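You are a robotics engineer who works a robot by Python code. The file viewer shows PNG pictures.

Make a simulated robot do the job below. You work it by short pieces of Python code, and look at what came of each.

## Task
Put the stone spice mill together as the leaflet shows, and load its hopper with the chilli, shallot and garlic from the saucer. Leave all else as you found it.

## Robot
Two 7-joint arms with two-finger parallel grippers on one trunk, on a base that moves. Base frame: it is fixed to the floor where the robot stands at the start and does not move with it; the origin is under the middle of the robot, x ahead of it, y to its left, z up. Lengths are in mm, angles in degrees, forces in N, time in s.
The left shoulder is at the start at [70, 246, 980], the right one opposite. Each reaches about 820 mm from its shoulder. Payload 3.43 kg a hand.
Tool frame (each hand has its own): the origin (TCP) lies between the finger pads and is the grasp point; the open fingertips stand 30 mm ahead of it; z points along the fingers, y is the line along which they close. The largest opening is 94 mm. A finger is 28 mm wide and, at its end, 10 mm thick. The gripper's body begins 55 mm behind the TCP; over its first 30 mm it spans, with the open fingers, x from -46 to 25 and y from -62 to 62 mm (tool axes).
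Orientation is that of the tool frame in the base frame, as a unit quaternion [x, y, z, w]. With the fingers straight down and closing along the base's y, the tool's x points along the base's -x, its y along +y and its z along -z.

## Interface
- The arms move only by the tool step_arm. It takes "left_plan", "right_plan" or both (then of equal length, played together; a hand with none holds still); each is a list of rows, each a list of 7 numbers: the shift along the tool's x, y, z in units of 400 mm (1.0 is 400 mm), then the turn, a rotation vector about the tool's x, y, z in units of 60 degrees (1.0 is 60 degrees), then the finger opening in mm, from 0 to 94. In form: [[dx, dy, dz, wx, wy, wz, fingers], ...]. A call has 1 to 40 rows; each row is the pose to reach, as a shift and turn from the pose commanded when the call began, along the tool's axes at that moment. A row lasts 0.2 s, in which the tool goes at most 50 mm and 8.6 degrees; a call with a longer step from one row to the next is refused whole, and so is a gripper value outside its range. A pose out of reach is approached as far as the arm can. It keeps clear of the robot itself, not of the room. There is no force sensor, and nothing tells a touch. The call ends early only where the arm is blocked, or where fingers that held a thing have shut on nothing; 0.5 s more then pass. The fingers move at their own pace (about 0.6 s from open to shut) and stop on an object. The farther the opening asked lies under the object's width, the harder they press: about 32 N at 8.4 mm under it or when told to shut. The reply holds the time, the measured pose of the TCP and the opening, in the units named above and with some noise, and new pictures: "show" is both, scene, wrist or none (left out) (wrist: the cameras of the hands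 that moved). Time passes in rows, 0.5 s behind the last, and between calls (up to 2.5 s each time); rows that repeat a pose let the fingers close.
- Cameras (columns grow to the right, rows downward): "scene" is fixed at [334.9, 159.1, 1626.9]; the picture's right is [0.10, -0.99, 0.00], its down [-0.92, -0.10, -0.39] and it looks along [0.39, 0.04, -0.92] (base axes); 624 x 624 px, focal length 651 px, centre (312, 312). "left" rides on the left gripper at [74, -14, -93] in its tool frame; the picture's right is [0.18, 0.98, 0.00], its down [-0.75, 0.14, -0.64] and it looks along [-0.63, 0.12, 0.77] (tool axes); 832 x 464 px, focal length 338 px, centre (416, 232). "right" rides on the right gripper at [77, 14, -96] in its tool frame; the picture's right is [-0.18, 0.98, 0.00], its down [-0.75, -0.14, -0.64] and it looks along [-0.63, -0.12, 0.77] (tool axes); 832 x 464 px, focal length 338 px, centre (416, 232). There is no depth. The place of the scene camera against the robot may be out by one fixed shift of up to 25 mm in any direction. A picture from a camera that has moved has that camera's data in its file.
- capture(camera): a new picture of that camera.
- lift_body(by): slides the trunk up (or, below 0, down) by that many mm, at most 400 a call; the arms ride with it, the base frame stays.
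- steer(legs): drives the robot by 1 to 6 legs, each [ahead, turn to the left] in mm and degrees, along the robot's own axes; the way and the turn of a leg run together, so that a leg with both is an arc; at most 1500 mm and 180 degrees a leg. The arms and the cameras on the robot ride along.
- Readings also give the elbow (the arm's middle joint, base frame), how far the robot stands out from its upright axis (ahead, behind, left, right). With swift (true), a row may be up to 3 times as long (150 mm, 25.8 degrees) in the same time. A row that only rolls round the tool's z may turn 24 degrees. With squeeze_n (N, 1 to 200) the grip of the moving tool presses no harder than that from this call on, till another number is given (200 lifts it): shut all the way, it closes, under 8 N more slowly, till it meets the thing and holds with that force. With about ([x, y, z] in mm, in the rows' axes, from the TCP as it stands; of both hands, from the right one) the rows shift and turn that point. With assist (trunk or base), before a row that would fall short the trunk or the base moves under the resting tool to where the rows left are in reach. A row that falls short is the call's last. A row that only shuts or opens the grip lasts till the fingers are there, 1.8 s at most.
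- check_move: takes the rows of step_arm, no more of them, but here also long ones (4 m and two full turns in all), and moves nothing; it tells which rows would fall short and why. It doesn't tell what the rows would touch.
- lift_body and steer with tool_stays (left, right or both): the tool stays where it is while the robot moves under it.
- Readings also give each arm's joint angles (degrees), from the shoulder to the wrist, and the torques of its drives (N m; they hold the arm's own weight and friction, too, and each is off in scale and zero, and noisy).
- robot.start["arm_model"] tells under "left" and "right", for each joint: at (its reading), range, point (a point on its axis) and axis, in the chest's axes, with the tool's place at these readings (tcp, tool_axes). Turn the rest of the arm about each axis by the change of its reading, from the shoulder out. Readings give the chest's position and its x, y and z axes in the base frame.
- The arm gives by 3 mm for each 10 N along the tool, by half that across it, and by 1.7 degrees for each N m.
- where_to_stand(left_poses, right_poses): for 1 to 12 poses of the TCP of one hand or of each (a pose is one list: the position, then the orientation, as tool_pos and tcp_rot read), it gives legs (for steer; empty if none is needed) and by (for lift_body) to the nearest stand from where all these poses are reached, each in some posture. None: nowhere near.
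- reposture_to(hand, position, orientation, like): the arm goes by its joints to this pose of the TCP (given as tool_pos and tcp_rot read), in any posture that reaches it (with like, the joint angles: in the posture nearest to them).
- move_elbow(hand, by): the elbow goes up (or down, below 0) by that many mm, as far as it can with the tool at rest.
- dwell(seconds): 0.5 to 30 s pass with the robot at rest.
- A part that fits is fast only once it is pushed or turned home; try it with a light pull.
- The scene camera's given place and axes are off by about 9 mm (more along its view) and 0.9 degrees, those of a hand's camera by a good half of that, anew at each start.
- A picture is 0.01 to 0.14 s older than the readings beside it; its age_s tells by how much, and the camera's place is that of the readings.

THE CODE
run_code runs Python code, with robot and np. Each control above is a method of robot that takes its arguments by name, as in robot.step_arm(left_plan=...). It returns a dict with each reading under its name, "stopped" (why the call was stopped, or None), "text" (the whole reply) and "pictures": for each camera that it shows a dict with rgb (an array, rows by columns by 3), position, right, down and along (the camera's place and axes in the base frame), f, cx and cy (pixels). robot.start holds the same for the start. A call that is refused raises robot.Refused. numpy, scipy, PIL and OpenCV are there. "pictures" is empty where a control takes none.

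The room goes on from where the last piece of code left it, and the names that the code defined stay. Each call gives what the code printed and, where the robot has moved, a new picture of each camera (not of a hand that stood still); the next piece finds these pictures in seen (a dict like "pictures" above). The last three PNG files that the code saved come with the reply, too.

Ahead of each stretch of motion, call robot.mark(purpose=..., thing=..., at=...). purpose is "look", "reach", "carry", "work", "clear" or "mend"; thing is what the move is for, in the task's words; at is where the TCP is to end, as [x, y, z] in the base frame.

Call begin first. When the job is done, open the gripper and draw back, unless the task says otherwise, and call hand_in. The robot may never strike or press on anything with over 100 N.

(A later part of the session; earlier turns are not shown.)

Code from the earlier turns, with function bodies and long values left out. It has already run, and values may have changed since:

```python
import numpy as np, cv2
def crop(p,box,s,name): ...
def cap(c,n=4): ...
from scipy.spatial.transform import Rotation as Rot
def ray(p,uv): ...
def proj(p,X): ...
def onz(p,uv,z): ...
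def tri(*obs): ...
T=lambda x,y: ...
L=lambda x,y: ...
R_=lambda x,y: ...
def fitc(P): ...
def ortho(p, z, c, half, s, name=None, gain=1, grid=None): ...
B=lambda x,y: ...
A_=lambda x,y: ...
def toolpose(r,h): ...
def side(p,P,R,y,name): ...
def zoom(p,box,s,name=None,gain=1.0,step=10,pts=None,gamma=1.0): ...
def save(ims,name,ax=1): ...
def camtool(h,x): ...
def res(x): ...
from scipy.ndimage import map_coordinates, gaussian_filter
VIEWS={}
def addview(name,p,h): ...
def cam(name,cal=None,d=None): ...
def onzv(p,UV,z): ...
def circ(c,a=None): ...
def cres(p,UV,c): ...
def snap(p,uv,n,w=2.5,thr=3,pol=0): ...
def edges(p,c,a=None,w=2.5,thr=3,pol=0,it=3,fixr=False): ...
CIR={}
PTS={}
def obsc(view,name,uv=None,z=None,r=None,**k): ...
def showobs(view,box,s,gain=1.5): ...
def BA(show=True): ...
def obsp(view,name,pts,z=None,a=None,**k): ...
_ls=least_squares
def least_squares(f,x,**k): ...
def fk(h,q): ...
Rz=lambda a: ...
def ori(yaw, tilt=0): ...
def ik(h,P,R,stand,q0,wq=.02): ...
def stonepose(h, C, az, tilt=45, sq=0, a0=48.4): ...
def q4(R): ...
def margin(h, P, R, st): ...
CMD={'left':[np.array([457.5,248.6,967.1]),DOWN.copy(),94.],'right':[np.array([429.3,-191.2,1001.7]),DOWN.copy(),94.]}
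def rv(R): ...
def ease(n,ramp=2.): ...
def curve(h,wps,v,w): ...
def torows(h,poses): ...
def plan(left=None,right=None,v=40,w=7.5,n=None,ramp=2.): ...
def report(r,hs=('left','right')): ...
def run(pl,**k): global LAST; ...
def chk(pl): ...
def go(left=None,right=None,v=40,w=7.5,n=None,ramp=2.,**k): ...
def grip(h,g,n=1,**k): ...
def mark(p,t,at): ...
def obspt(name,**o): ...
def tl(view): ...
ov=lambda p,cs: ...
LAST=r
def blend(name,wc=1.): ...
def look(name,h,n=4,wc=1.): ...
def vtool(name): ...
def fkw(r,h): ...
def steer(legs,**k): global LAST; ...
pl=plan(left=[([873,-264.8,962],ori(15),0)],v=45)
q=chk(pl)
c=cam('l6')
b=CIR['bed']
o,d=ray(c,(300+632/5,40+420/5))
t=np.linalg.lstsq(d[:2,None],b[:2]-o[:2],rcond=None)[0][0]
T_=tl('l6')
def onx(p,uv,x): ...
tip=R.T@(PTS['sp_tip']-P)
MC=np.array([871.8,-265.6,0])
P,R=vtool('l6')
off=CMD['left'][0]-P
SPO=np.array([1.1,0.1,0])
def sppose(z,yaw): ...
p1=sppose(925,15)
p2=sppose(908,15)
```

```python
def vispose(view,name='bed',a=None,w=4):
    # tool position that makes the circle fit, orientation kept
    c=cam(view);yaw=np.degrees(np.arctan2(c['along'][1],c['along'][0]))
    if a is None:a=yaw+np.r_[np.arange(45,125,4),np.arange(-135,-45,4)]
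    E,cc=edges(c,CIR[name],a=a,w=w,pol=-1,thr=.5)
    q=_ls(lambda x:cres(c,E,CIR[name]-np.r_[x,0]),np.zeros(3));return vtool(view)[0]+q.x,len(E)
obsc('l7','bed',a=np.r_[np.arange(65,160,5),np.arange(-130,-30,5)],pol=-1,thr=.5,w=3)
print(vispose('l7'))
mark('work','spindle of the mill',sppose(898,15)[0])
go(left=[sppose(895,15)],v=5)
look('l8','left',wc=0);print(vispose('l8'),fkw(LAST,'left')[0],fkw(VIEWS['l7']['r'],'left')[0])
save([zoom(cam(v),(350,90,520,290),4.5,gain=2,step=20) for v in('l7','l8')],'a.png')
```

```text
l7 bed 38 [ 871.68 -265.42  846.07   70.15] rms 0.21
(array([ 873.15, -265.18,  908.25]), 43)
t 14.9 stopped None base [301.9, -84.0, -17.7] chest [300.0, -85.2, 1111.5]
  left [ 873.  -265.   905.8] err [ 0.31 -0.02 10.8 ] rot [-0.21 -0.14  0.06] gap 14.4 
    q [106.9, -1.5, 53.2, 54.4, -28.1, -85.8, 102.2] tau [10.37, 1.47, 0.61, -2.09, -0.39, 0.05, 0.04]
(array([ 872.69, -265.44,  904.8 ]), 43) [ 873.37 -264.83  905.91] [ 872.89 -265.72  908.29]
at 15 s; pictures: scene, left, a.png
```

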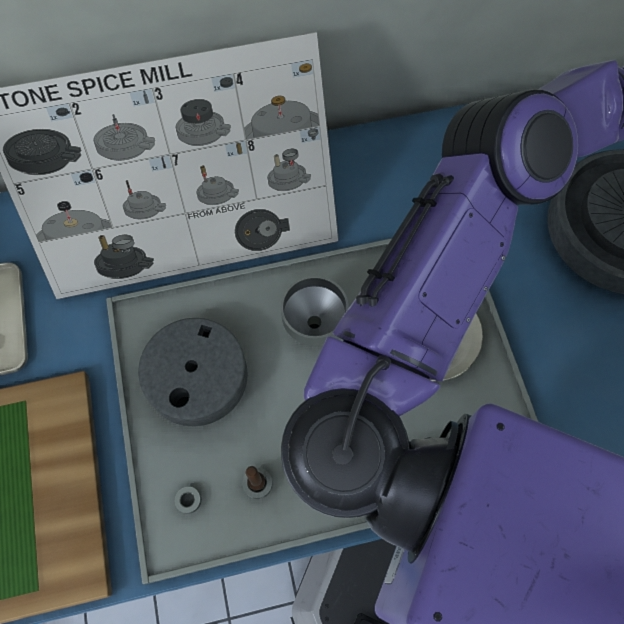

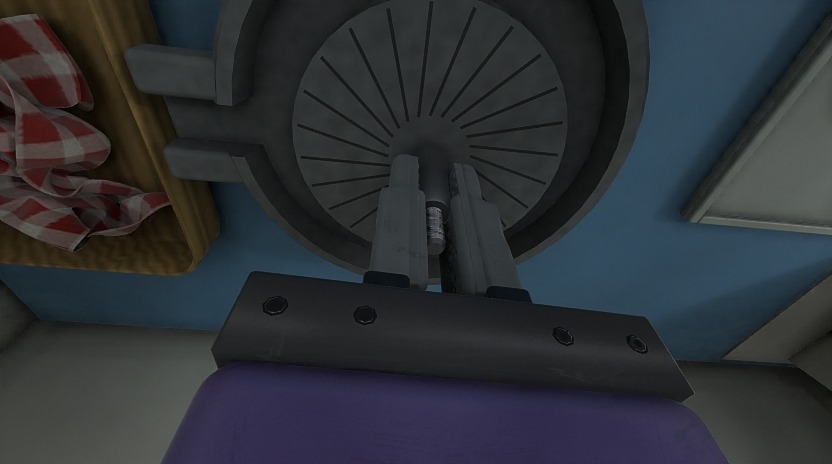

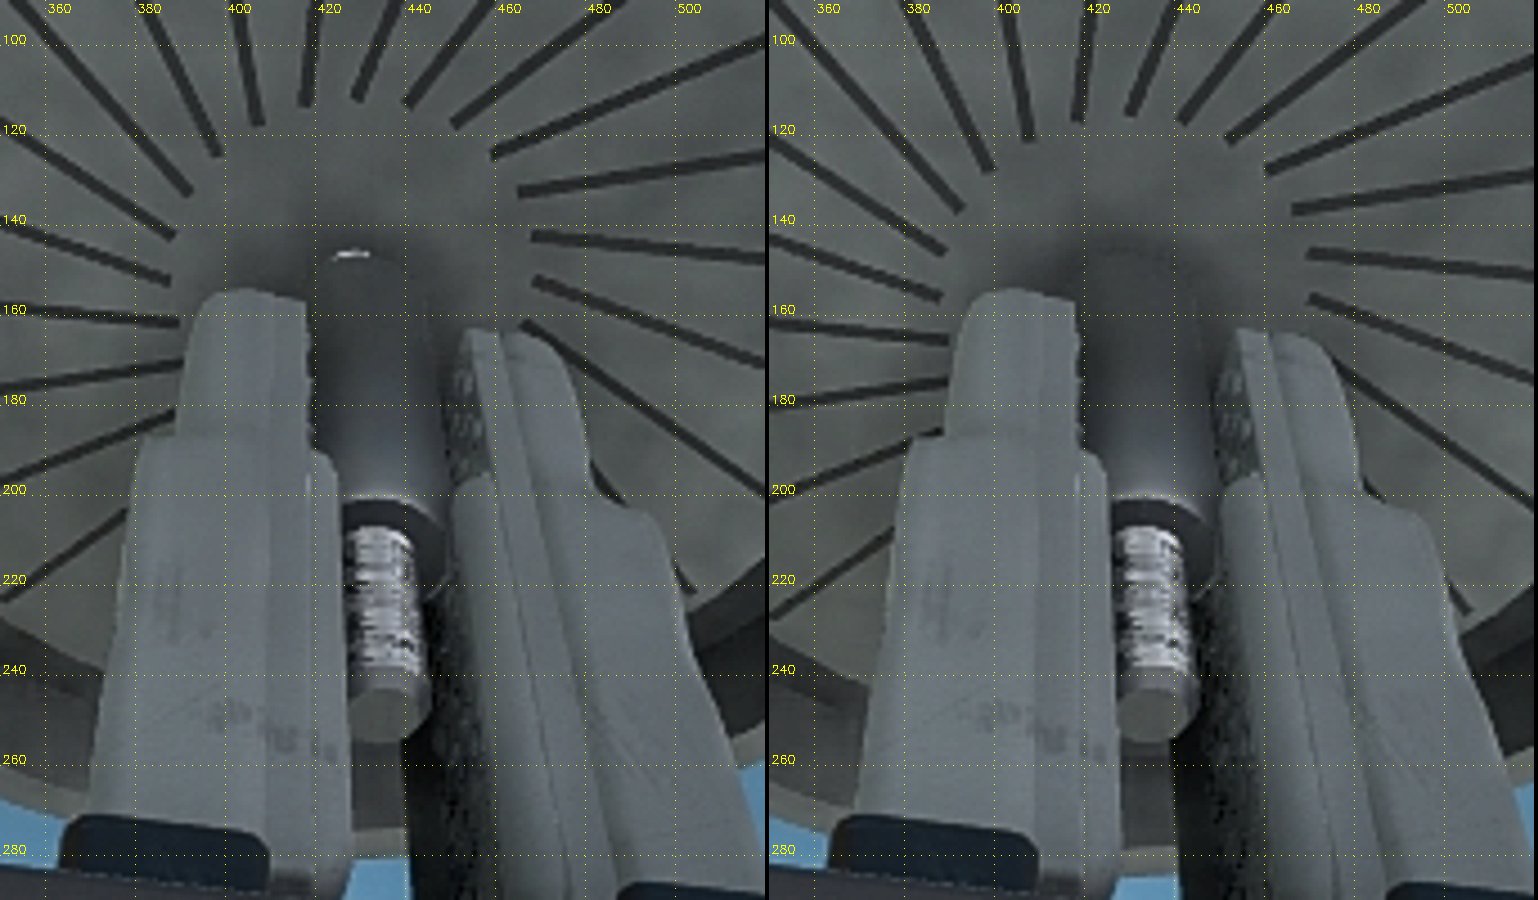

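```python
def spin(h,deg,about=(0,0,0),dz=0,step=22,g=None,check=False):
    # deg>0: clockwise from above (about the tool's +z)
    global LAST
    P0,R0,g0=CMD[h];g=g0 if g is None else g;n=int(np.ceil(abs(deg)/step+1));ab=np.array(about,float)
    rows=[[0,0,float(-dz*s/400),0,0,float(deg*s/60),float(g)] for s in ease(n,1.)]
    k={h+'_plan':rows}
    if ab.any():k['about']=ab.tolist()
    if check:
        q=robot.check_move(**k);print(q['text']);return q
    r=robot.step_arm(**k);LAST=r
    R1=R0@Rz(deg);CMD[h]=[P0+R0@(ab+[0,0,-dz])-R1@ab,R1,g];report(r,[h])
    if r['stopped']:print(r['text']);raise RuntimeError('stopped')
    return r
spin('left',250,SPO,check=True)
spin('left',120,SPO)
look('l9','left',wc=0);print(vispose('l9'),fkw(LAST,'left')[0])
```

```text
every row is in reach
t 16.9 stopped None base [301.9, -84.0, -17.7] chest [298.7, -86.2, 1111.1]
  left [ 869.7 -268.2  906. ] err [-1.52 -1.99 11.  ] rot [-0.41 -0.03  0.3 ] gap 14.4 
    q [96.7, 3.3, 73.9, 54.5, -45.5, -97.2, -8.2] tau [10.45, 2.53, 0.77, -1.44, -0.98, -0.52, -0.04]
(array([ 871.24, -266.19,  904.27]), 43) [ 869.01 -268.77  905.24]
at 17 s; pictures: scene, left
```

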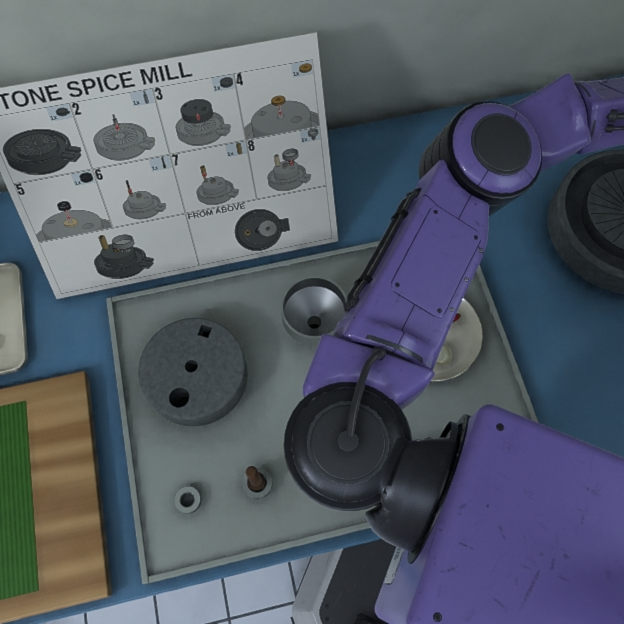

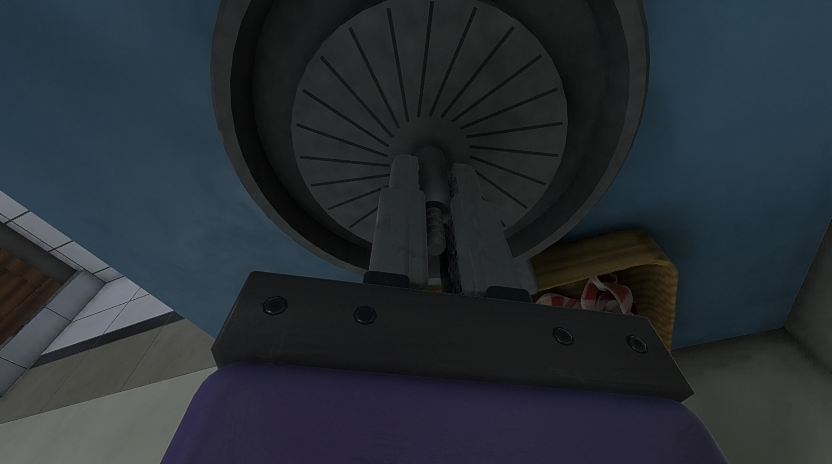

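```python
look('r4','right',8);look('l9','left',8,wc=0)
def grooves(view,ph=None,pose=None):
    # camera pose relative to the bed from the grooves and the bed's edge
    h=VIEWS[view]['h'];T_=tl(view);P0,R0=vtool(view) if pose is None else pose;b=CIR['bed'];g=VIEWS[view]['rgb'].astype(float).mean(-1)
    def mk(x):
        R=Rot.from_rotvec(np.radians(x[3:6])).as_matrix()@R0;c=dict(T_);c['position']=P0+x[:3]+R@T_['position']
        for k in('right','down','along'):c[k]=R@T_[k]
        return c
    pt=lambda a,r:np.c_[b[0]+r*np.cos(np.radians(a)),b[1]+r*np.sin(np.radians(a)),np.full(len(a),b[2])]
    A,Rr=[m.ravel() for m in np.meshgrid(np.arange(24)*15.,np.arange(26,64,5.))]
    vis=lambda uv:(uv[:,1]>5)&~((uv[:,1]>140)&(np.abs(uv[:,0]-435)<45+(uv[:,1]-140)*.45))
    x=np.zeros(6);x[:3]=vispose(view)[0]-P0
    if ph is None:
        sc=[]
        for p in np.arange(0,15,.1):
            uv=proj(mk(x),pt(A+p,Rr));uv=uv[vis(uv)];sc.append(map_coordinates(g,[uv[:,1]-.5,uv[:,0]-.5],order=1).mean())
        ph=np.argmin(sc)*.1
    for it in range(3):
        c=mk(x);uv=proj(c,pt(A+ph,Rr));ok=vis(uv);uv=uv[ok];a=A[ok]+ph
        t=proj(c,pt(a,Rr[ok]+1))-uv;n=np.c_[t[:,1],-t[:,0]];n/=np.linalg.norm(n,axis=1)[:,None];s=np.arange(-4,4.01,.2)
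        Q=uv[:,None]+s[None,:,None]*n[:,None]-.5;pr=map_coordinates(g,[Q[...,1],Q[...,0]],order=1)
        w=np.clip((pr.max(1)*.6+pr.min(1)*.4)[:,None]-pr,0,None)+1e-9;E=uv+n*((w*s).sum(1)/w.sum(1))[:,None]
        aa=np.arange(0,360,3.);aa=aa[vis(proj(c,circ(b,aa)))];Ec,_=edges(c,b,a=aa,w=2,pol=-1,thr=.3)
        def f(x):
            c=mk(x);X=onzv(c,E,b[2])-b[:3]
            return np.r_[(-X[:,0]*np.sin(np.radians(a))+X[:,1]*np.cos(np.radians(a)))*2,cres(c,Ec,b)]
        q=_ls(f,x,loss='cauchy',f_scale=.3);x=q.x
    R=Rot.from_rotvec(np.radians(x[3:6])).as_matrix()@R0
    print(view,'phase %.2f'%(ph-x[5]),'tool',P0+x[:3],'zaxis',np.degrees(R[:2,2]),'rms %.2f'%np.std(q.fun))
    return P0+x[:3],R
for v in('l6','l7','l8','l9'):
    P,R=grooves(v);print('   foot',P+R@[1.1,.1,52.3]-CIR['bed'][:3])
save([zoom(cam(v),(350,90,520,290),4.5,gain=g,step=20) for v,g in(('l8',2),('l9',3.2))],'a.png')
save([zoom(cam(v),(470,40,832,290),2.2,gain=1.8,step=50) for v in('r3','r4')],'b.png')
for v in('r2','r3','r4'):print(edges(cam(v),CIR['bed'],a=np.arange(60,190,4),pol=-1,thr=.3,w=3,fixr=True)[1])
```

```text
l6 phase 12.12 tool [ 873.02 -265.15  962.5 ] zaxis [ 0.17 -0.02] rms 2.54
   foot [ 0.28  0.18 64.12]
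l7 phase 12.12 tool [ 872.98 -265.23  908.22] zaxis [0.16 0.07] rms 2.01
   foot [0.22 0.19 9.84]
l8 phase 12.13 tool [ 872.6  -265.57  904.73] zaxis [ 0.27 -0.08] rms 1.98
   foot [-0.05 -0.29  6.35]
l9 phase 12.12 tool [ 871.16 -266.08  904.21] zaxis [ 0.12 -0.49] rms 1.94
   foot [-0.17  0.05  5.83]
[ 871.61 -265.73  846.07   70.12]
[ 871.43 -265.56  846.07   70.12]
[ 871.47 -265.79  846.07   70.12]
at 17 s; pictures: a.png, b.png
```

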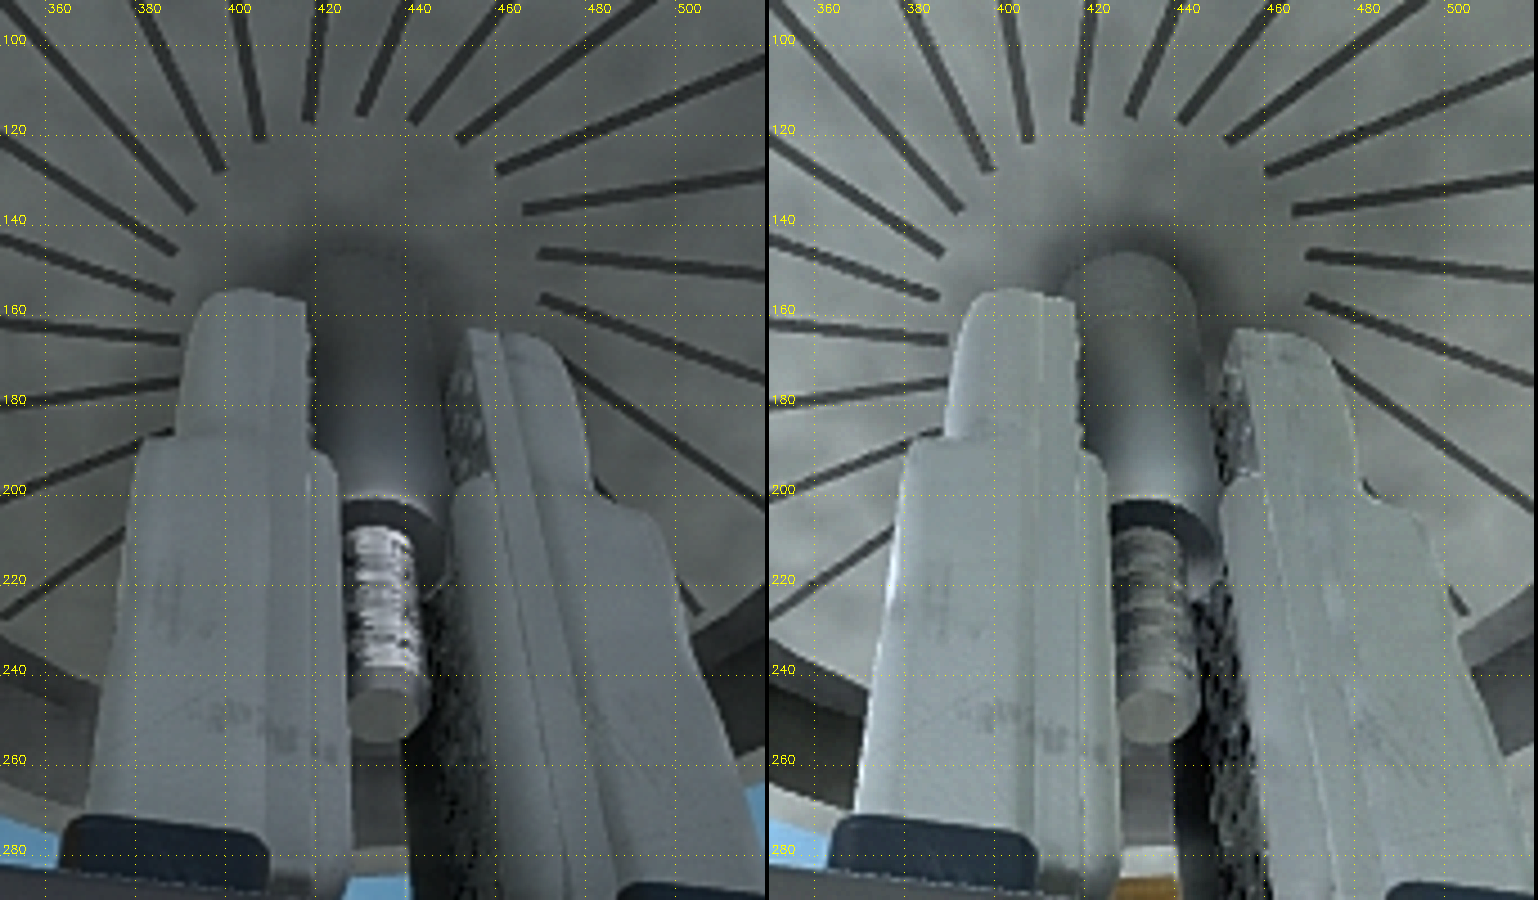

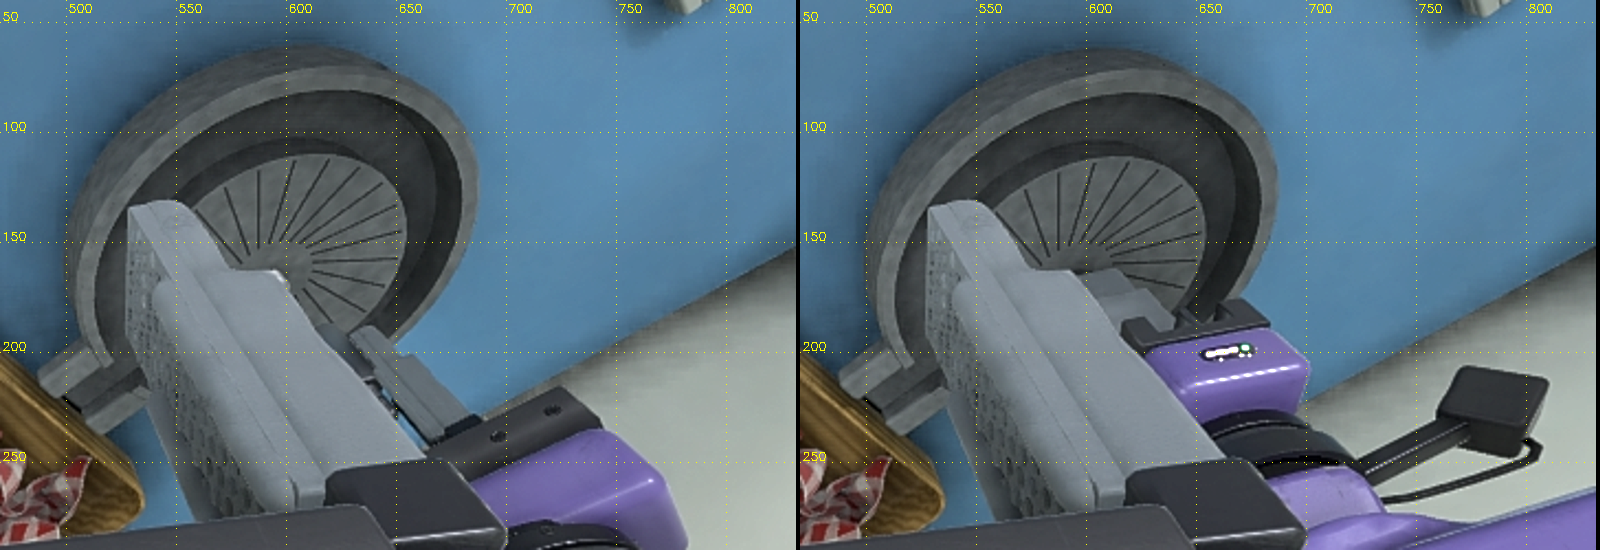

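```python
def jac(h,q):
    p0,R0,_=fk(h,q);J=[]
    for i in range(7):
        d=np.array(q,float);d[i]+=.01;p,R,_=fk(h,d);J.append(np.r_[(p-p0)/1000,np.radians(rv(R@R0.T))]/np.radians(.01))
    return np.array(J).T
def force(r,r0,h):
    J=jac(h,r[h+'_joint angles']);dt=np.array(r[h+'_joint torques'])-r0[h+'_joint torques']
    return np.array(r['chest axes']).T@np.linalg.lstsq(J[:3].T,dt,rcond=None)[0]
print(force(VIEWS['l8']['r'],VIEWS['l7']['r'],'left'))
go(left=[(CMD['left'][0]+[0,0,-10],None,0)],v=5)
look('l10','left',8,wc=0);P,R=grooves('l10');print('   foot',P+R@[1.1,.1,52.3]-CIR['bed'][:3],force(LAST,VIEWS['l9']['r'],'left'))
save([zoom(cam(v),(350,90,520,290),4.5,gain=3.2,step=20) for v in('l9','l10')],'a.png')
```

```text
[  3.12   0.13 -17.  ]
t 17.9 stopped None base [302.0, -84.0, -17.7] chest [297.2, -84.3, 1111.7]
  left [ 870.3 -267.8  904.7] err [-0.92 -1.59 19.7 ] rot [-0.38 -0.44  0.21] gap 14.5 
    q [96.6, 3.0, 73.6, 54.0, -45.6, -96.9, -8.6] tau [1.82, 0.09, -3.47, 0.71, -0.35, -0.36, 0.01]
l10 phase 12.11 tool [ 871.   -265.99  903.69] zaxis [ 0.37 -0.48] rms 1.94
   foot [-0.08  0.15  5.31] [ -1.93  -2.03 -16.28]
at 18 s; pictures: scene, a.png
```

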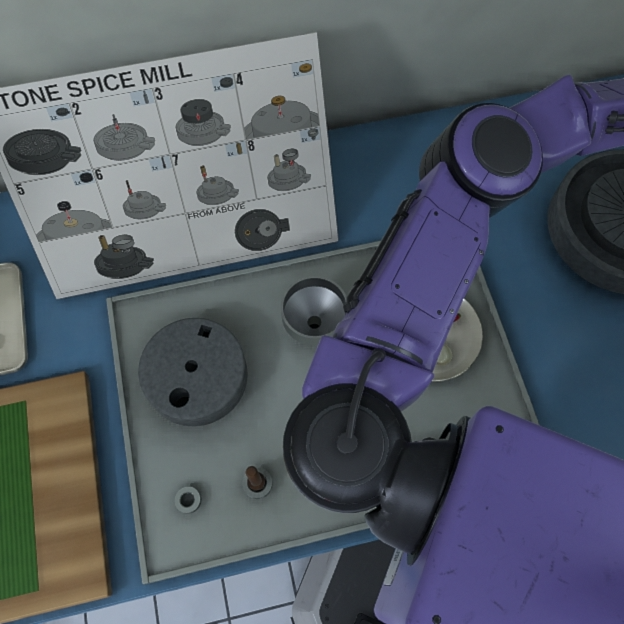

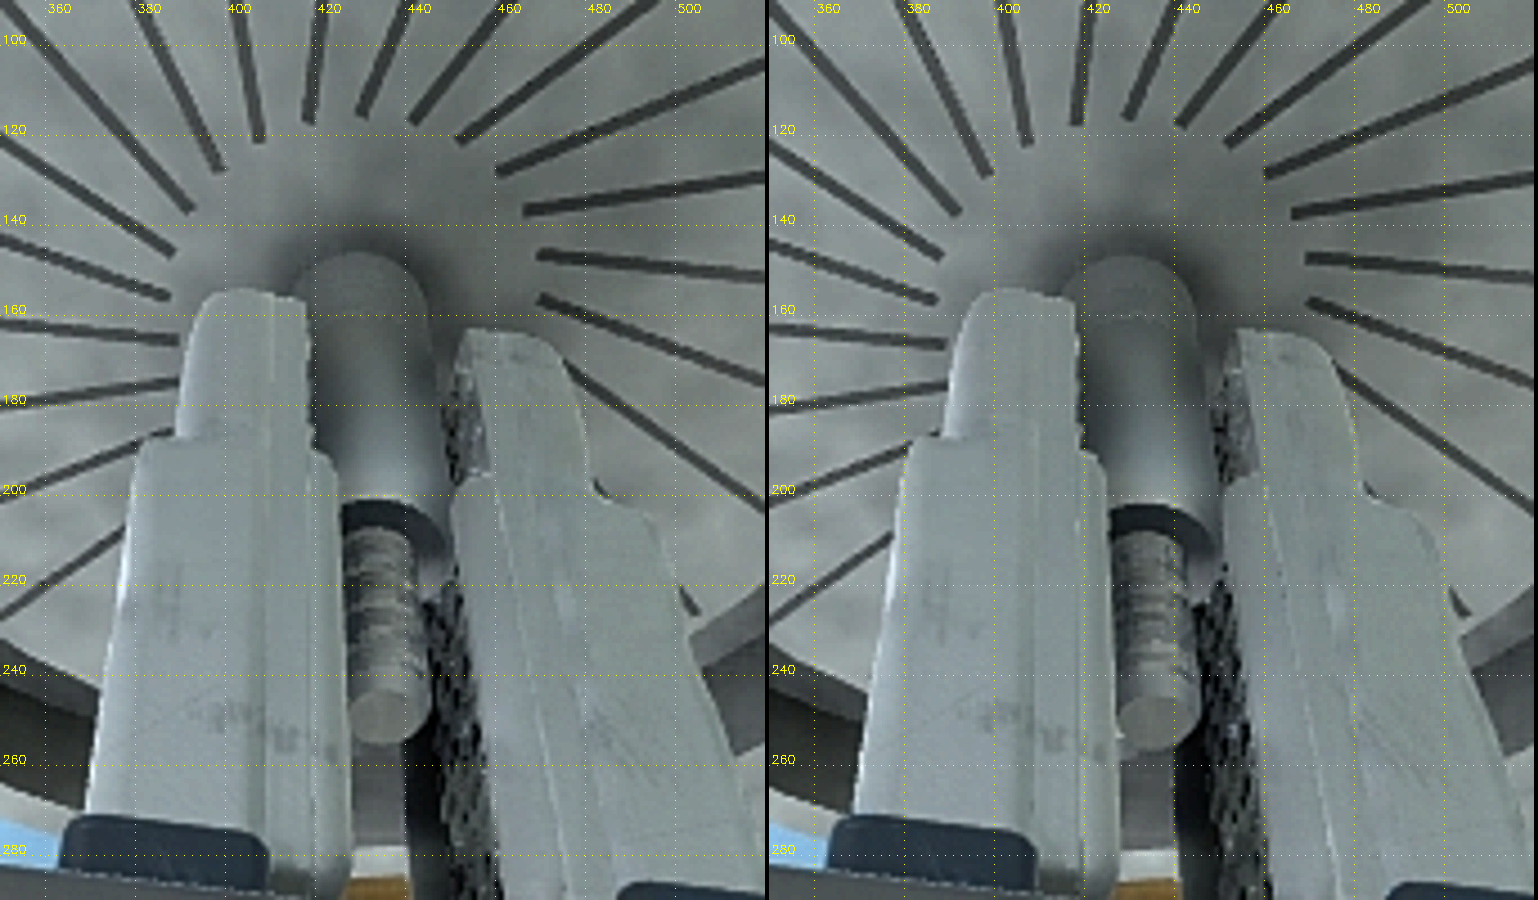

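```python
def tipslip(view):
    T_=tl(view);a=np.arange(120,241,6.);z=-12.6
    for it in range(3):
        c=np.array([1.2,.2,z,3.8]);uv=proj(T_,circ(c,a));n=uv-proj(T_,c[:3]);n/=np.linalg.norm(n,axis=1)[:,None]
        E=snap(T_,uv[6:15],n[6:15],w=3,thr=.5)
        z=_ls(lambda x:cres(T_,E,np.array([1.2,.2,x[0],3.8])),[z],loss='cauchy',f_scale=.3).x[0]
    return z
def footz(v):
    P,R=grooves(v);s=tipslip(v)-tipslip('l7');print('   foot',P+R@[1.1,.1,52.3+s]-CIR['bed'][:3],'slip %.2f'%s)
for v in('l8','l9','l10'):footz(v)
go(left=[(CMD['left'][0]+[0,0,14],None,0)],n=2)
spin('left',150,SPO)
look('l11','left',8,wc=0);footz('l11');print(force(LAST,VIEWS['l9']['r'],'left'))
save([zoom(cam(v),(350,90,520,290),4.5,gain=2.6,step=20) for v in('l10','l11')],'a.png')
```

```text
l8 phase 12.13 tool [ 872.6  -265.57  904.73] zaxis [ 0.27 -0.08] rms 1.98
   foot [-0.05 -0.29  6.27] slip 0.08
l9 phase 12.12 tool [ 871.16 -266.08  904.21] zaxis [ 0.12 -0.49] rms 1.94
   foot [-0.17  0.05  5.87] slip -0.04
l10 phase 12.11 tool [ 871.   -265.99  903.69] zaxis [ 0.37 -0.48] rms 1.94
   foot [-0.09  0.16  6.1 ] slip -0.79
t 18.6 stopped None base [301.9, -84.0, -17.7] chest [300.2, -86.1, 1110.6]
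  left [ 870.5 -267.9  904.7] err [-0.72 -1.69  5.7 ] rot [-0.27 -0.21  0.21] gap 14.5 
    q [97.1, 3.4, 73.3, 54.9, -45.2, -96.8, -8.3] tau [15.02, 2.47, 2.2, -2.21, -0.87, -0.46, 0.08]
t 20.8 stopped None base [302.0, -84.0, -17.7] chest [300.4, -85.4, 1110.7]
  left [ 869.3 -264.1  903.3] err [-2.11 -0.02  4.3 ] rot [0.23 0.11 0.27] gap 14.5 
    q [85.4, 4.9, 95.0, 55.2, -59.9, -111.6, -150.4] tau [16.19, 0.01, 5.51, 0.08, -0.55, 0.24, 0.05]
l11 phase 12.17 tool [ 871.96 -264.84  903.09] zaxis [-0.13  0.26] rms 1.92
   foot [ 0.22 -0.15  5.55] slip -0.85
[-0.88 -4.86 11.33]
at 21 s; pictures: scene, left, a.png
```

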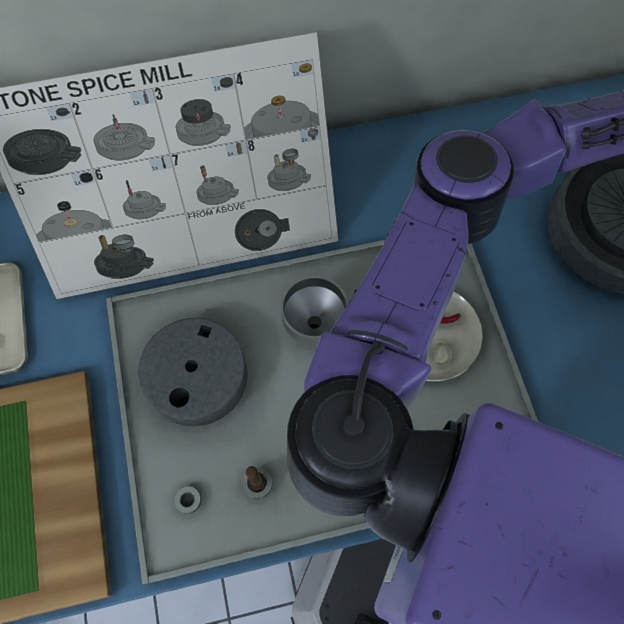

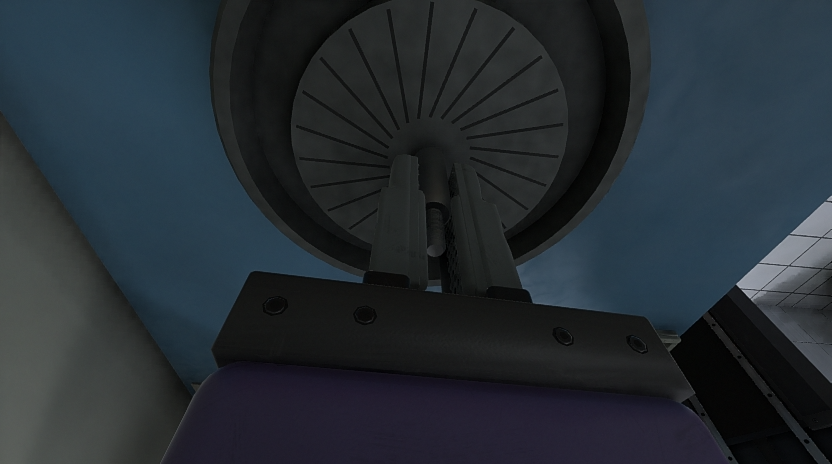

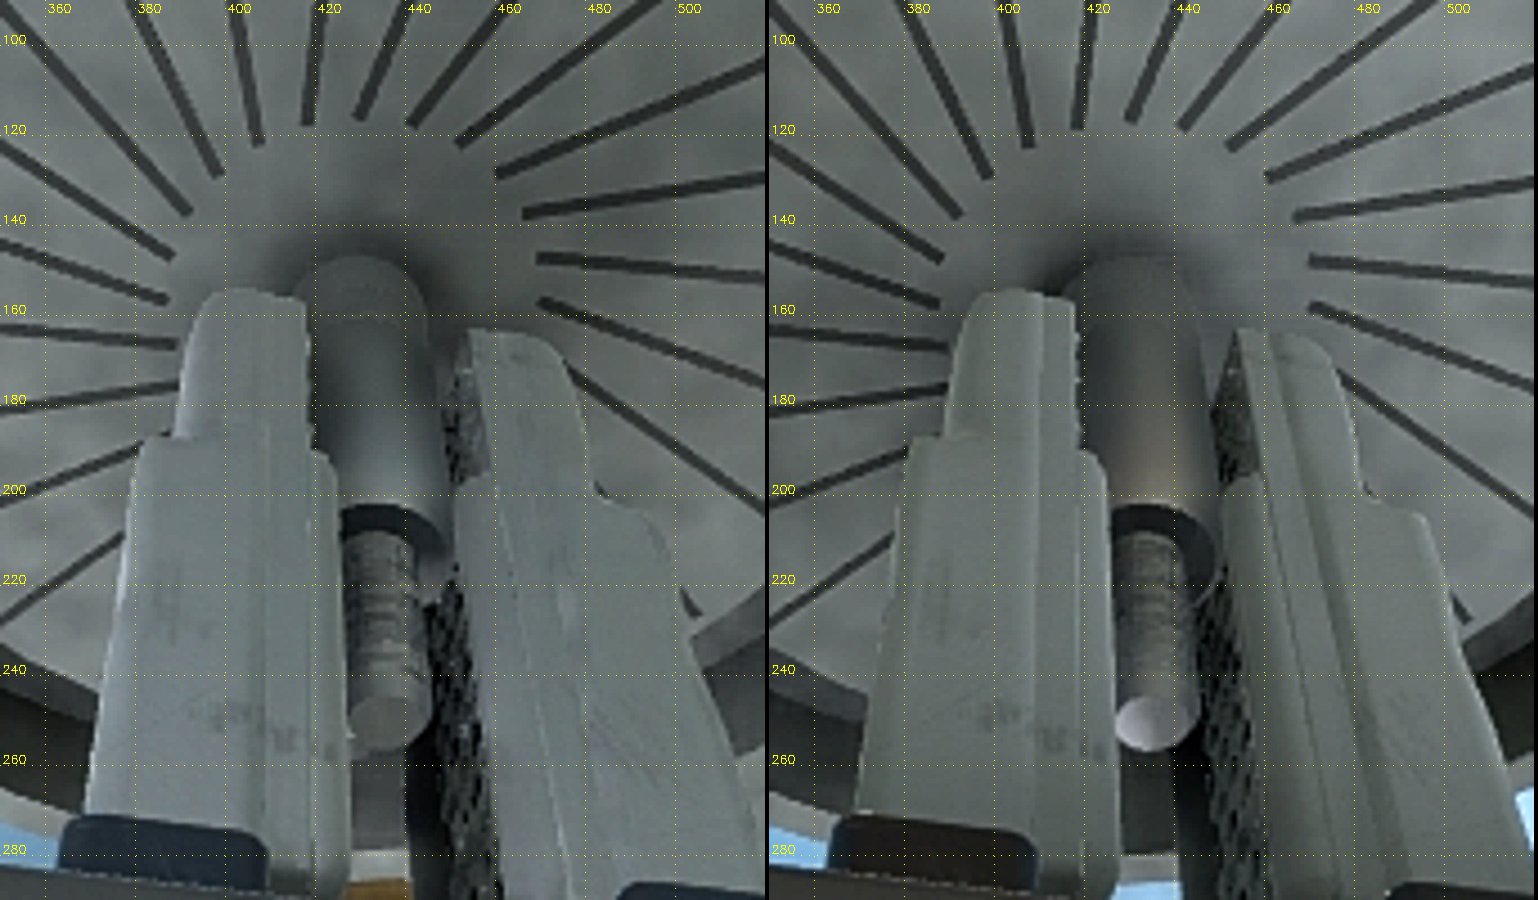

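```python
def stroke(h,back,fwd,gopen,dz,shift=None,step=23,gshut=0,**k):
    global LAST
    P0,R0,g0=CMD[h];rows=[];s0_=np.zeros(3) if shift is None else R0.T@np.array(shift,float)
    row=lambda s,a,g:[*map(float,s/400),0,0,float(a/60),float(g)]
    s1=np.array([0,0,s0_[2]])
    if back:
        if abs(s0_[2])>1:rows.append(row(s1,0,gshut))
        else:s1=np.zeros(3)
        rows.append(row(s1,0,gopen))
        n=int(np.ceil(back/step+1));rows+=[row(s0_,-back*s,gopen) for s in ease(n,1.)]
        rows.append(row(s0_,-back,gshut))
    n=int(np.ceil(fwd/step+1));rows+=[row(s0_+[0,0,-dz*s],-back+fwd*s,gshut) for s in ease(n,1.)]
    r=robot.step_arm(**{h+'_plan':rows},**k);LAST=r
    CMD[h]=[P0+R0@(s0_+[0,0,-dz]),R0@Rz(fwd-back),gshut];report(r,[h]);print('  elbow',r[h+'_elbow'])
    if r['stopped']:print(r['text']);raise RuntimeError('stopped')
    return r
mark('work','spindle of the mill',[871.6,-265.3,898])
stroke('left',330,330,26,-1.2,shift=np.array([871.6,-265.3,903.])-CMD['left'][0])
def tipz(v):
    P,R=grooves(v);b=CIR['bed'];c=cam(v);T_=tl(v);cc=dict(T_);cc['position']=P+R@T_['position']
    for k in('right','down','along'):cc[k]=R@T_[k]
    yaw=np.degrees(np.arctan2(cc['along'][1],cc['along'][0]));z=P[2]+12.6
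    for it in range(4):
        c=np.array([b[0],b[1],z,3.8]);uv=proj(cc,circ(c,yaw+np.arange(-24,25,6.)));n=uv-proj(cc,c[:3]);n/=np.linalg.norm(n,axis=1)[:,None]
        E=snap(cc,uv,n,w=4,thr=.5);z=_ls(lambda x:cres(cc,E,np.array([b[0],b[1],x[0],3.8])),[z],loss='cauchy',f_scale=.3).x[0]
    print('  tip above bed %.2f'%(z-b[2]))
look('l12','left',8,wc=0)
for v in('l8','l11','l12'):tipz(v)
save([zoom(cam(v),(350,90,520,290),4.5,gain=2.6,step=20) for v in('l11','l12')],'a.png')
```

```text
t 29.1 stopped None base [301.9, -84.0, -17.7] chest [300.3, -87.4, 1111.3]
  left [ 870.8 -266.8  902.6] err [-0.8 -1.5  0.8] rot [ 0.    0.   -0.05] gap 14.8 
    q [84.4, 4.7, 96.3, 55.0, -61.4, -111.7, -150.8] tau [19.86, 1.74, 6.95, -0.57, -1.14, -0.51, 0.02]
  elbow [718.4, 31.9, 1085.7]
l8 phase 12.13 tool [ 872.6  -265.57  904.73] zaxis [ 0.27 -0.08] rms 1.98
  tip above bed 71.37
l11 phase 12.17 tool [ 871.96 -264.84  903.09] zaxis [-0.13  0.26] rms 1.92
  tip above bed 70.49
l12 phase 12.04 tool [ 872.59 -266.92  901.16] zaxis [-0.1   0.12] rms 1.92
  tip above bed 69.35
at 29 s; pictures: scene, a.png
```

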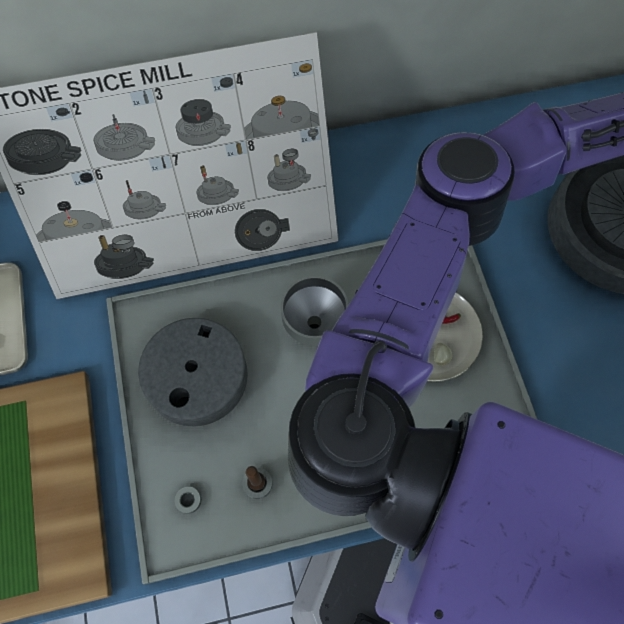

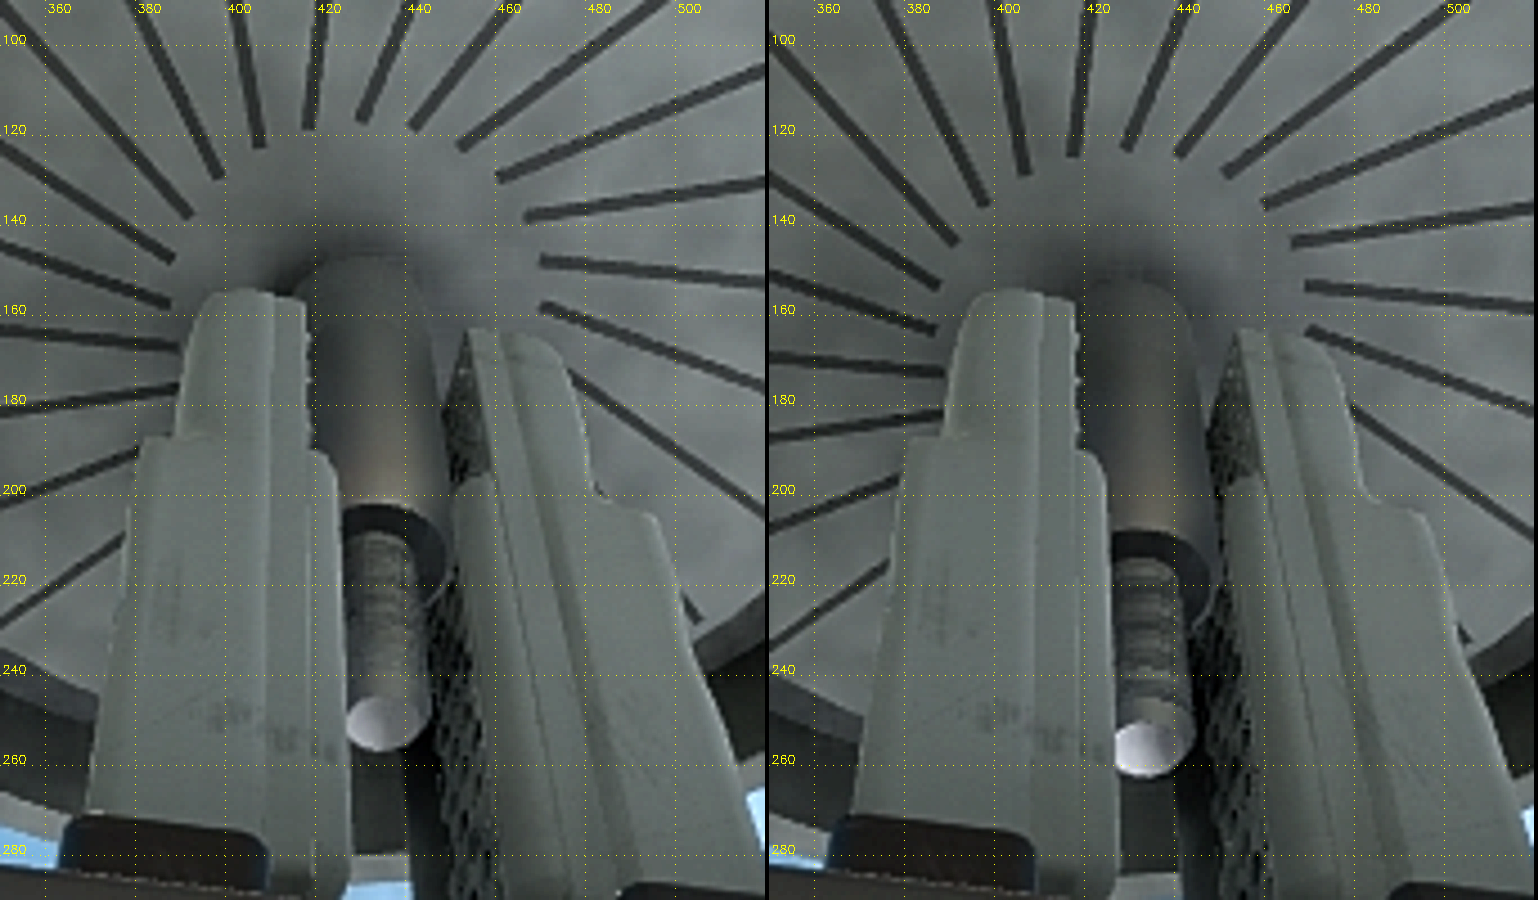

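```python
for i in range(3):
    stroke('left',330,330,26,-1.15)
    look('l13_%d'%i,'left',6,wc=0);tipz('l13_%d'%i)
    if abs(LAST['left_joint torques'][6])>.3:break
save([zoom(cam(v),(350,90,520,290),4.5,gain=2.6,step=20) for v in('l12','l13_%d'%i)],'a.png')
```

```text
t 37.4 stopped None base [301.9, -84.0, -17.7] chest [300.1, -87.0, 1110.9]
  left [ 870.6 -264.2  899.7] err [-1.    1.1  -0.95] rot [ 0.3   0.2  -0.21] gap 14.9 
    q [85.2, 4.6, 94.6, 54.7, -60.3, -110.8, -151.5] tau [20.92, 1.5, 7.25, -0.78, -1.19, -0.2, -0.01]
  elbow [716.1, 33.3, 1088.9]
l13_0 phase 12.14 tool [ 872.33 -266.39  899.83] zaxis [-0.09  0.36] rms 1.88
  tip above bed 68.23
t 45.6 stopped None base [301.9, -84.0, -17.7] chest [301.8, -86.3, 1110.1]
  left [ 869.9 -265.7  900. ] err [-1.7 -0.4  0.5] rot [ 0.14  0.18 -0.3 ] gap 14.9 
    q [84.9, 4.7, 95.2, 54.9, -60.7, -111.2, -151.3] tau [21.17, 0.95, 7.81, -0.52, -0.96, -0.23, 0.03]
  elbow [718.1, 30.9, 1087.0]
l13_1 phase 12.10 tool [ 872.42 -266.71  898.98] zaxis [-0.08  0.29] rms 1.90
  tip above bed 67.08
t 53.8 stopped None base [301.9, -84.0, -17.7] chest [300.4, -86.2, 1110.4]
  left [ 870.  -266.9  899.4] err [-1.6  -1.6   1.05] rot [-0.11  0.23 -0.14] gap 15.2 
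    q [85.1, 4.7, 94.7, 54.9, -60.5, -110.5, -151.4] tau [19.79, 2.05, 5.91, -1.15, -1.28, -0.7, -0.13]
  elbow [714.9, 32.3, 1088.8]
l13_2 phase 12.01 tool [ 872.63 -267.23  898.72] zaxis [-0.09  0.07] rms 1.83
  tip above bed 66.58
at 54 s; pictures: scene, a.png
```

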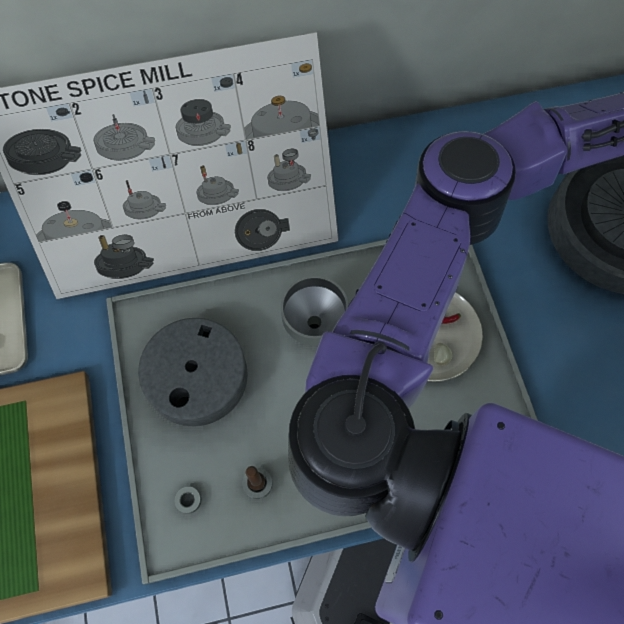

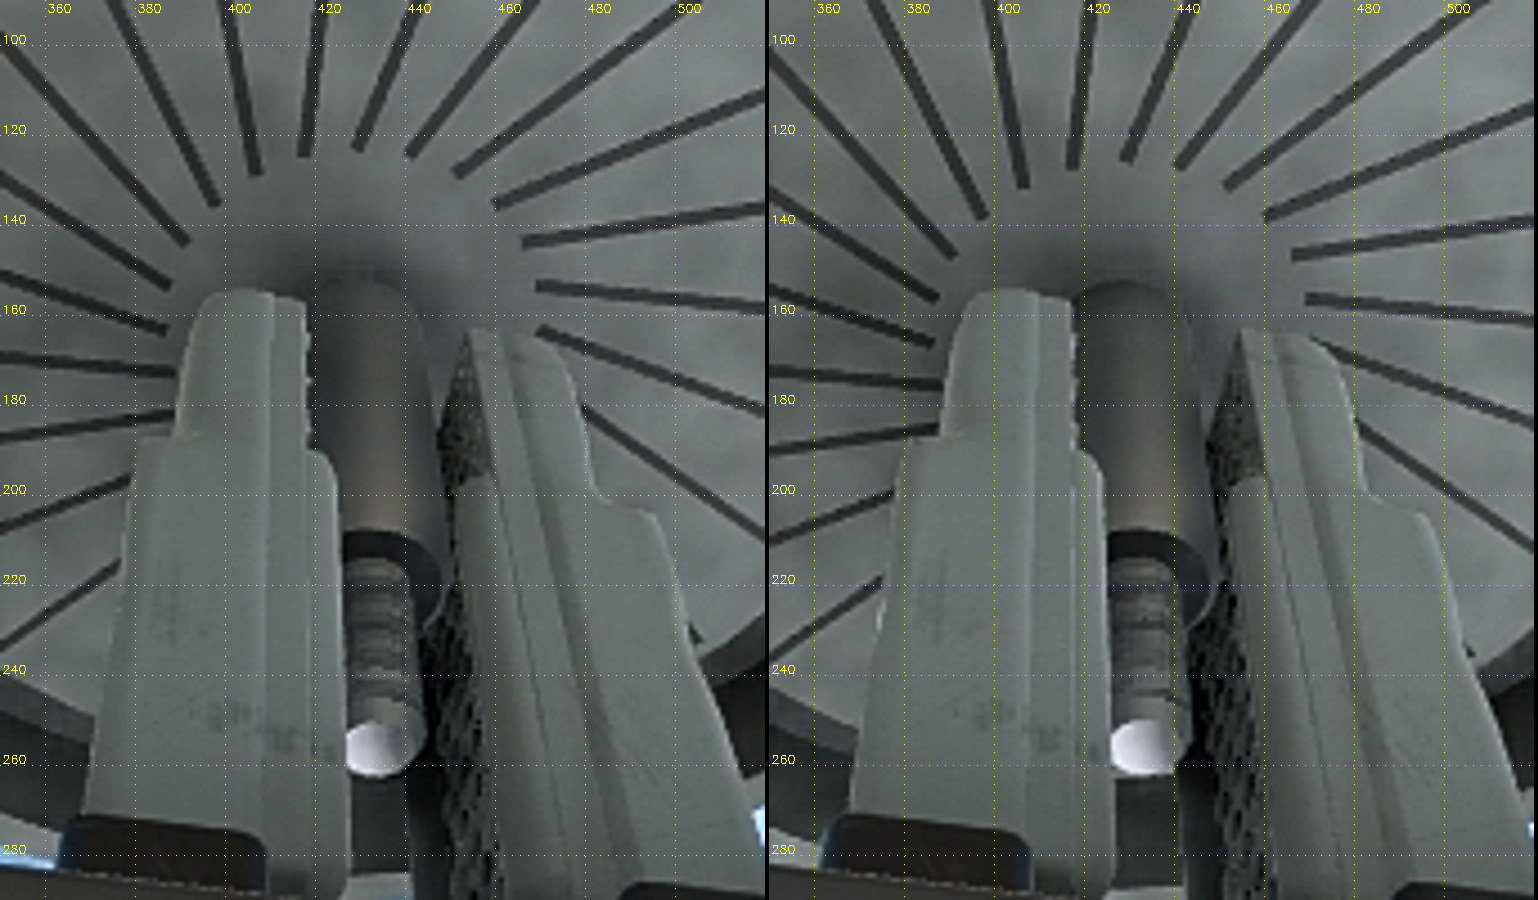

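```python
rb=LAST
go(left=[(CMD['left'][0]+[0,0,6],None,0)],n=2)
look('l14','left',6,wc=0);tipz('l14');print(force(LAST,rb,'left'))
# plan the stone grasp on the arm model
ql=np.array([152,40,30,110,-30,-90,80.]);qr=np.array(LAST['right_joint angles'])
def path_ik(h,st,q,tilt,az1,az2):
    out=[]
    for C,az in(([582.4,330.3,810],az1),([582.4,330.3,945],az1),([740,40,955],(az1+az2)/2),([871.8,-265.6,950],az2),([871.8,-265.6,871],az2)):
        P,R=stonepose(h,C,az,tilt,a0=52)
        for k in range(2):q,e,el=ik(h,P,R,st,q)
        out.append((q,e,el))
    return out
for hd in(8,15):
  for zc in(1110,):
    st=(300.5,-86,hd,zc);print(st)
    for h,q in(('left',ql),('right',np.array([130,10,60,80,-30,-60,-150.])),('right',np.array([130,10,60,80,-30,-60,150.]))):
        for o in path_ik(h,st,q,42,73,95):print(' ',h,o[0].round(),'%.1f'%o[1],o[2].round())
```

```text
t 54.4 stopped None base [301.9, -84.0, -17.7] chest [302.4, -87.0, 1110.4]
  left [ 870.  -266.9  899.4] err [-1.6  -1.6  -4.95] rot [ 0.07  0.09 -0.21] gap 15.1 
    q [85.4, 4.9, 94.5, 55.4, -60.2, -110.6, -151.2] tau [25.59, 2.4, 9.05, -0.34, -0.97, -0.51, -0.02]
l14 phase 12.07 tool [ 872.63 -267.32  898.72] zaxis [-0.12  0.2 ] rms 1.84
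  tip above bed 66.43
[-1.82  2.28 12.05]
(300.5, -86, 8, 1110)
  left [136.  76.  10.  86.  -9. -97.  79.] 0.0 [ 369.  455. 1143.]
  left [ 146.   93.   35.   92.   -2. -136.  123.] 0.0 [ 316.  458. 1098.]
  left [122.  52.  50. 104. -11. -69. 119.] 0.0 [ 478.  405. 1198.]
  left [109.  -3.  59.  63.  -7. -51. 135.] 0.0 [ 615.  165. 1189.]
  left [100.  -5.  57.  60. -10. -45. 129.] 0.0 [ 624.  158. 1144.]
  right [  90.  -22.   66.   89. -120.  -51.  -94.] 0.0 [ 642. -153. 1100.]
  right [ 103.  -17.   82.   95. -100.  -61. -102.] 0.0 [ 649. -174. 1165.]
  right [  88.   51.   92.  124.  -73.  -57. -169.] 0.0 [ 637. -494. 1105.]
  right [  60.   46.  147.   66.   -8. -164. -172.] 56.1 [ 627. -488. 1027.]
  right [  55.   43.  147.   63.  -14. -164. -172.] 80.3 [ 625. -475. 1001.]
  right [ 93. -23.  65.  89.  35.  48.  63.] 0.0 [ 639. -148. 1113.]
  right [106. -17.  81.  95.  51.  57.  48.] 0.0 [ 644. -172. 1181.]
  right [ 97.  50.  82. 124.  82.  51. -18.] 0.0 [ 637. -494. 1133.]
  right [  93.   70.   85.   82.  104.   94. -108.] 0.0 [ 566. -562. 1115.]
  right [  85.   68.   83.   80.  109.   85. -112.] 0.0 [ 572. -557. 1095.]
(300.5, -86, 15, 1110)
  left [118.  61.  23.  80.  -0. -95.  74.] 0.0 [ 381.  447. 1157.]
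  left [ 145.   63.   15.   87.    8. -112.   93.] 0.0 [ 337.  443. 1206.]
  left [130.  30.  35.  96.  14. -67.  99.] 0.0 [ 478.  349. 1259.]
  left [112. -21.  45.  48.  22. -58. 124.] 0.0 [ 579.  116. 1191.]
  left [102. -23.  42.  45.  19. -53. 118.] 0.0 [ 587.  111. 1143.]
  right [  90.  -14.   67.   95. -123.  -56.  -88.] 0.0 [ 671. -140. 1098.]
  right [ 103.  -10.   82.  101. -101.  -64.  -96.] 0.0 [ 677. -160. 1167.]
  right [  92.   62.   88.  131.  -74.  -55. -166.] 0.0 [ 651. -498. 1114.]
  right [  57.   58.  147.   68.   -1. -164. -172.] 66.0 [ 642. -494. 1038.]
  right [  51.   53.  147.   64.   -7. -164. -172.] 89.2 [ 645. -478. 1012.]
  right [107. -23.  57.  95.  36.  42.  83.] 0.0 [ 638. -110. 1170.]
  right [120. -13.  73. 101.  58.  47.  63.] 0.0 [ 642. -151. 1240.]
  right [114.  59.  65. 131.  87.  43. -13.] 0.0 [ 648. -492. 1169.]
  right [ 112.   83.   64.   89.  107.   92. -108.] 0.0 [ 567. -563. 1123.]
  right [ 104.   80.   61.   87.  114.   81. -113.] 0.0 [ 577. -558. 1114.]
at 54 s; pictures: scene
```

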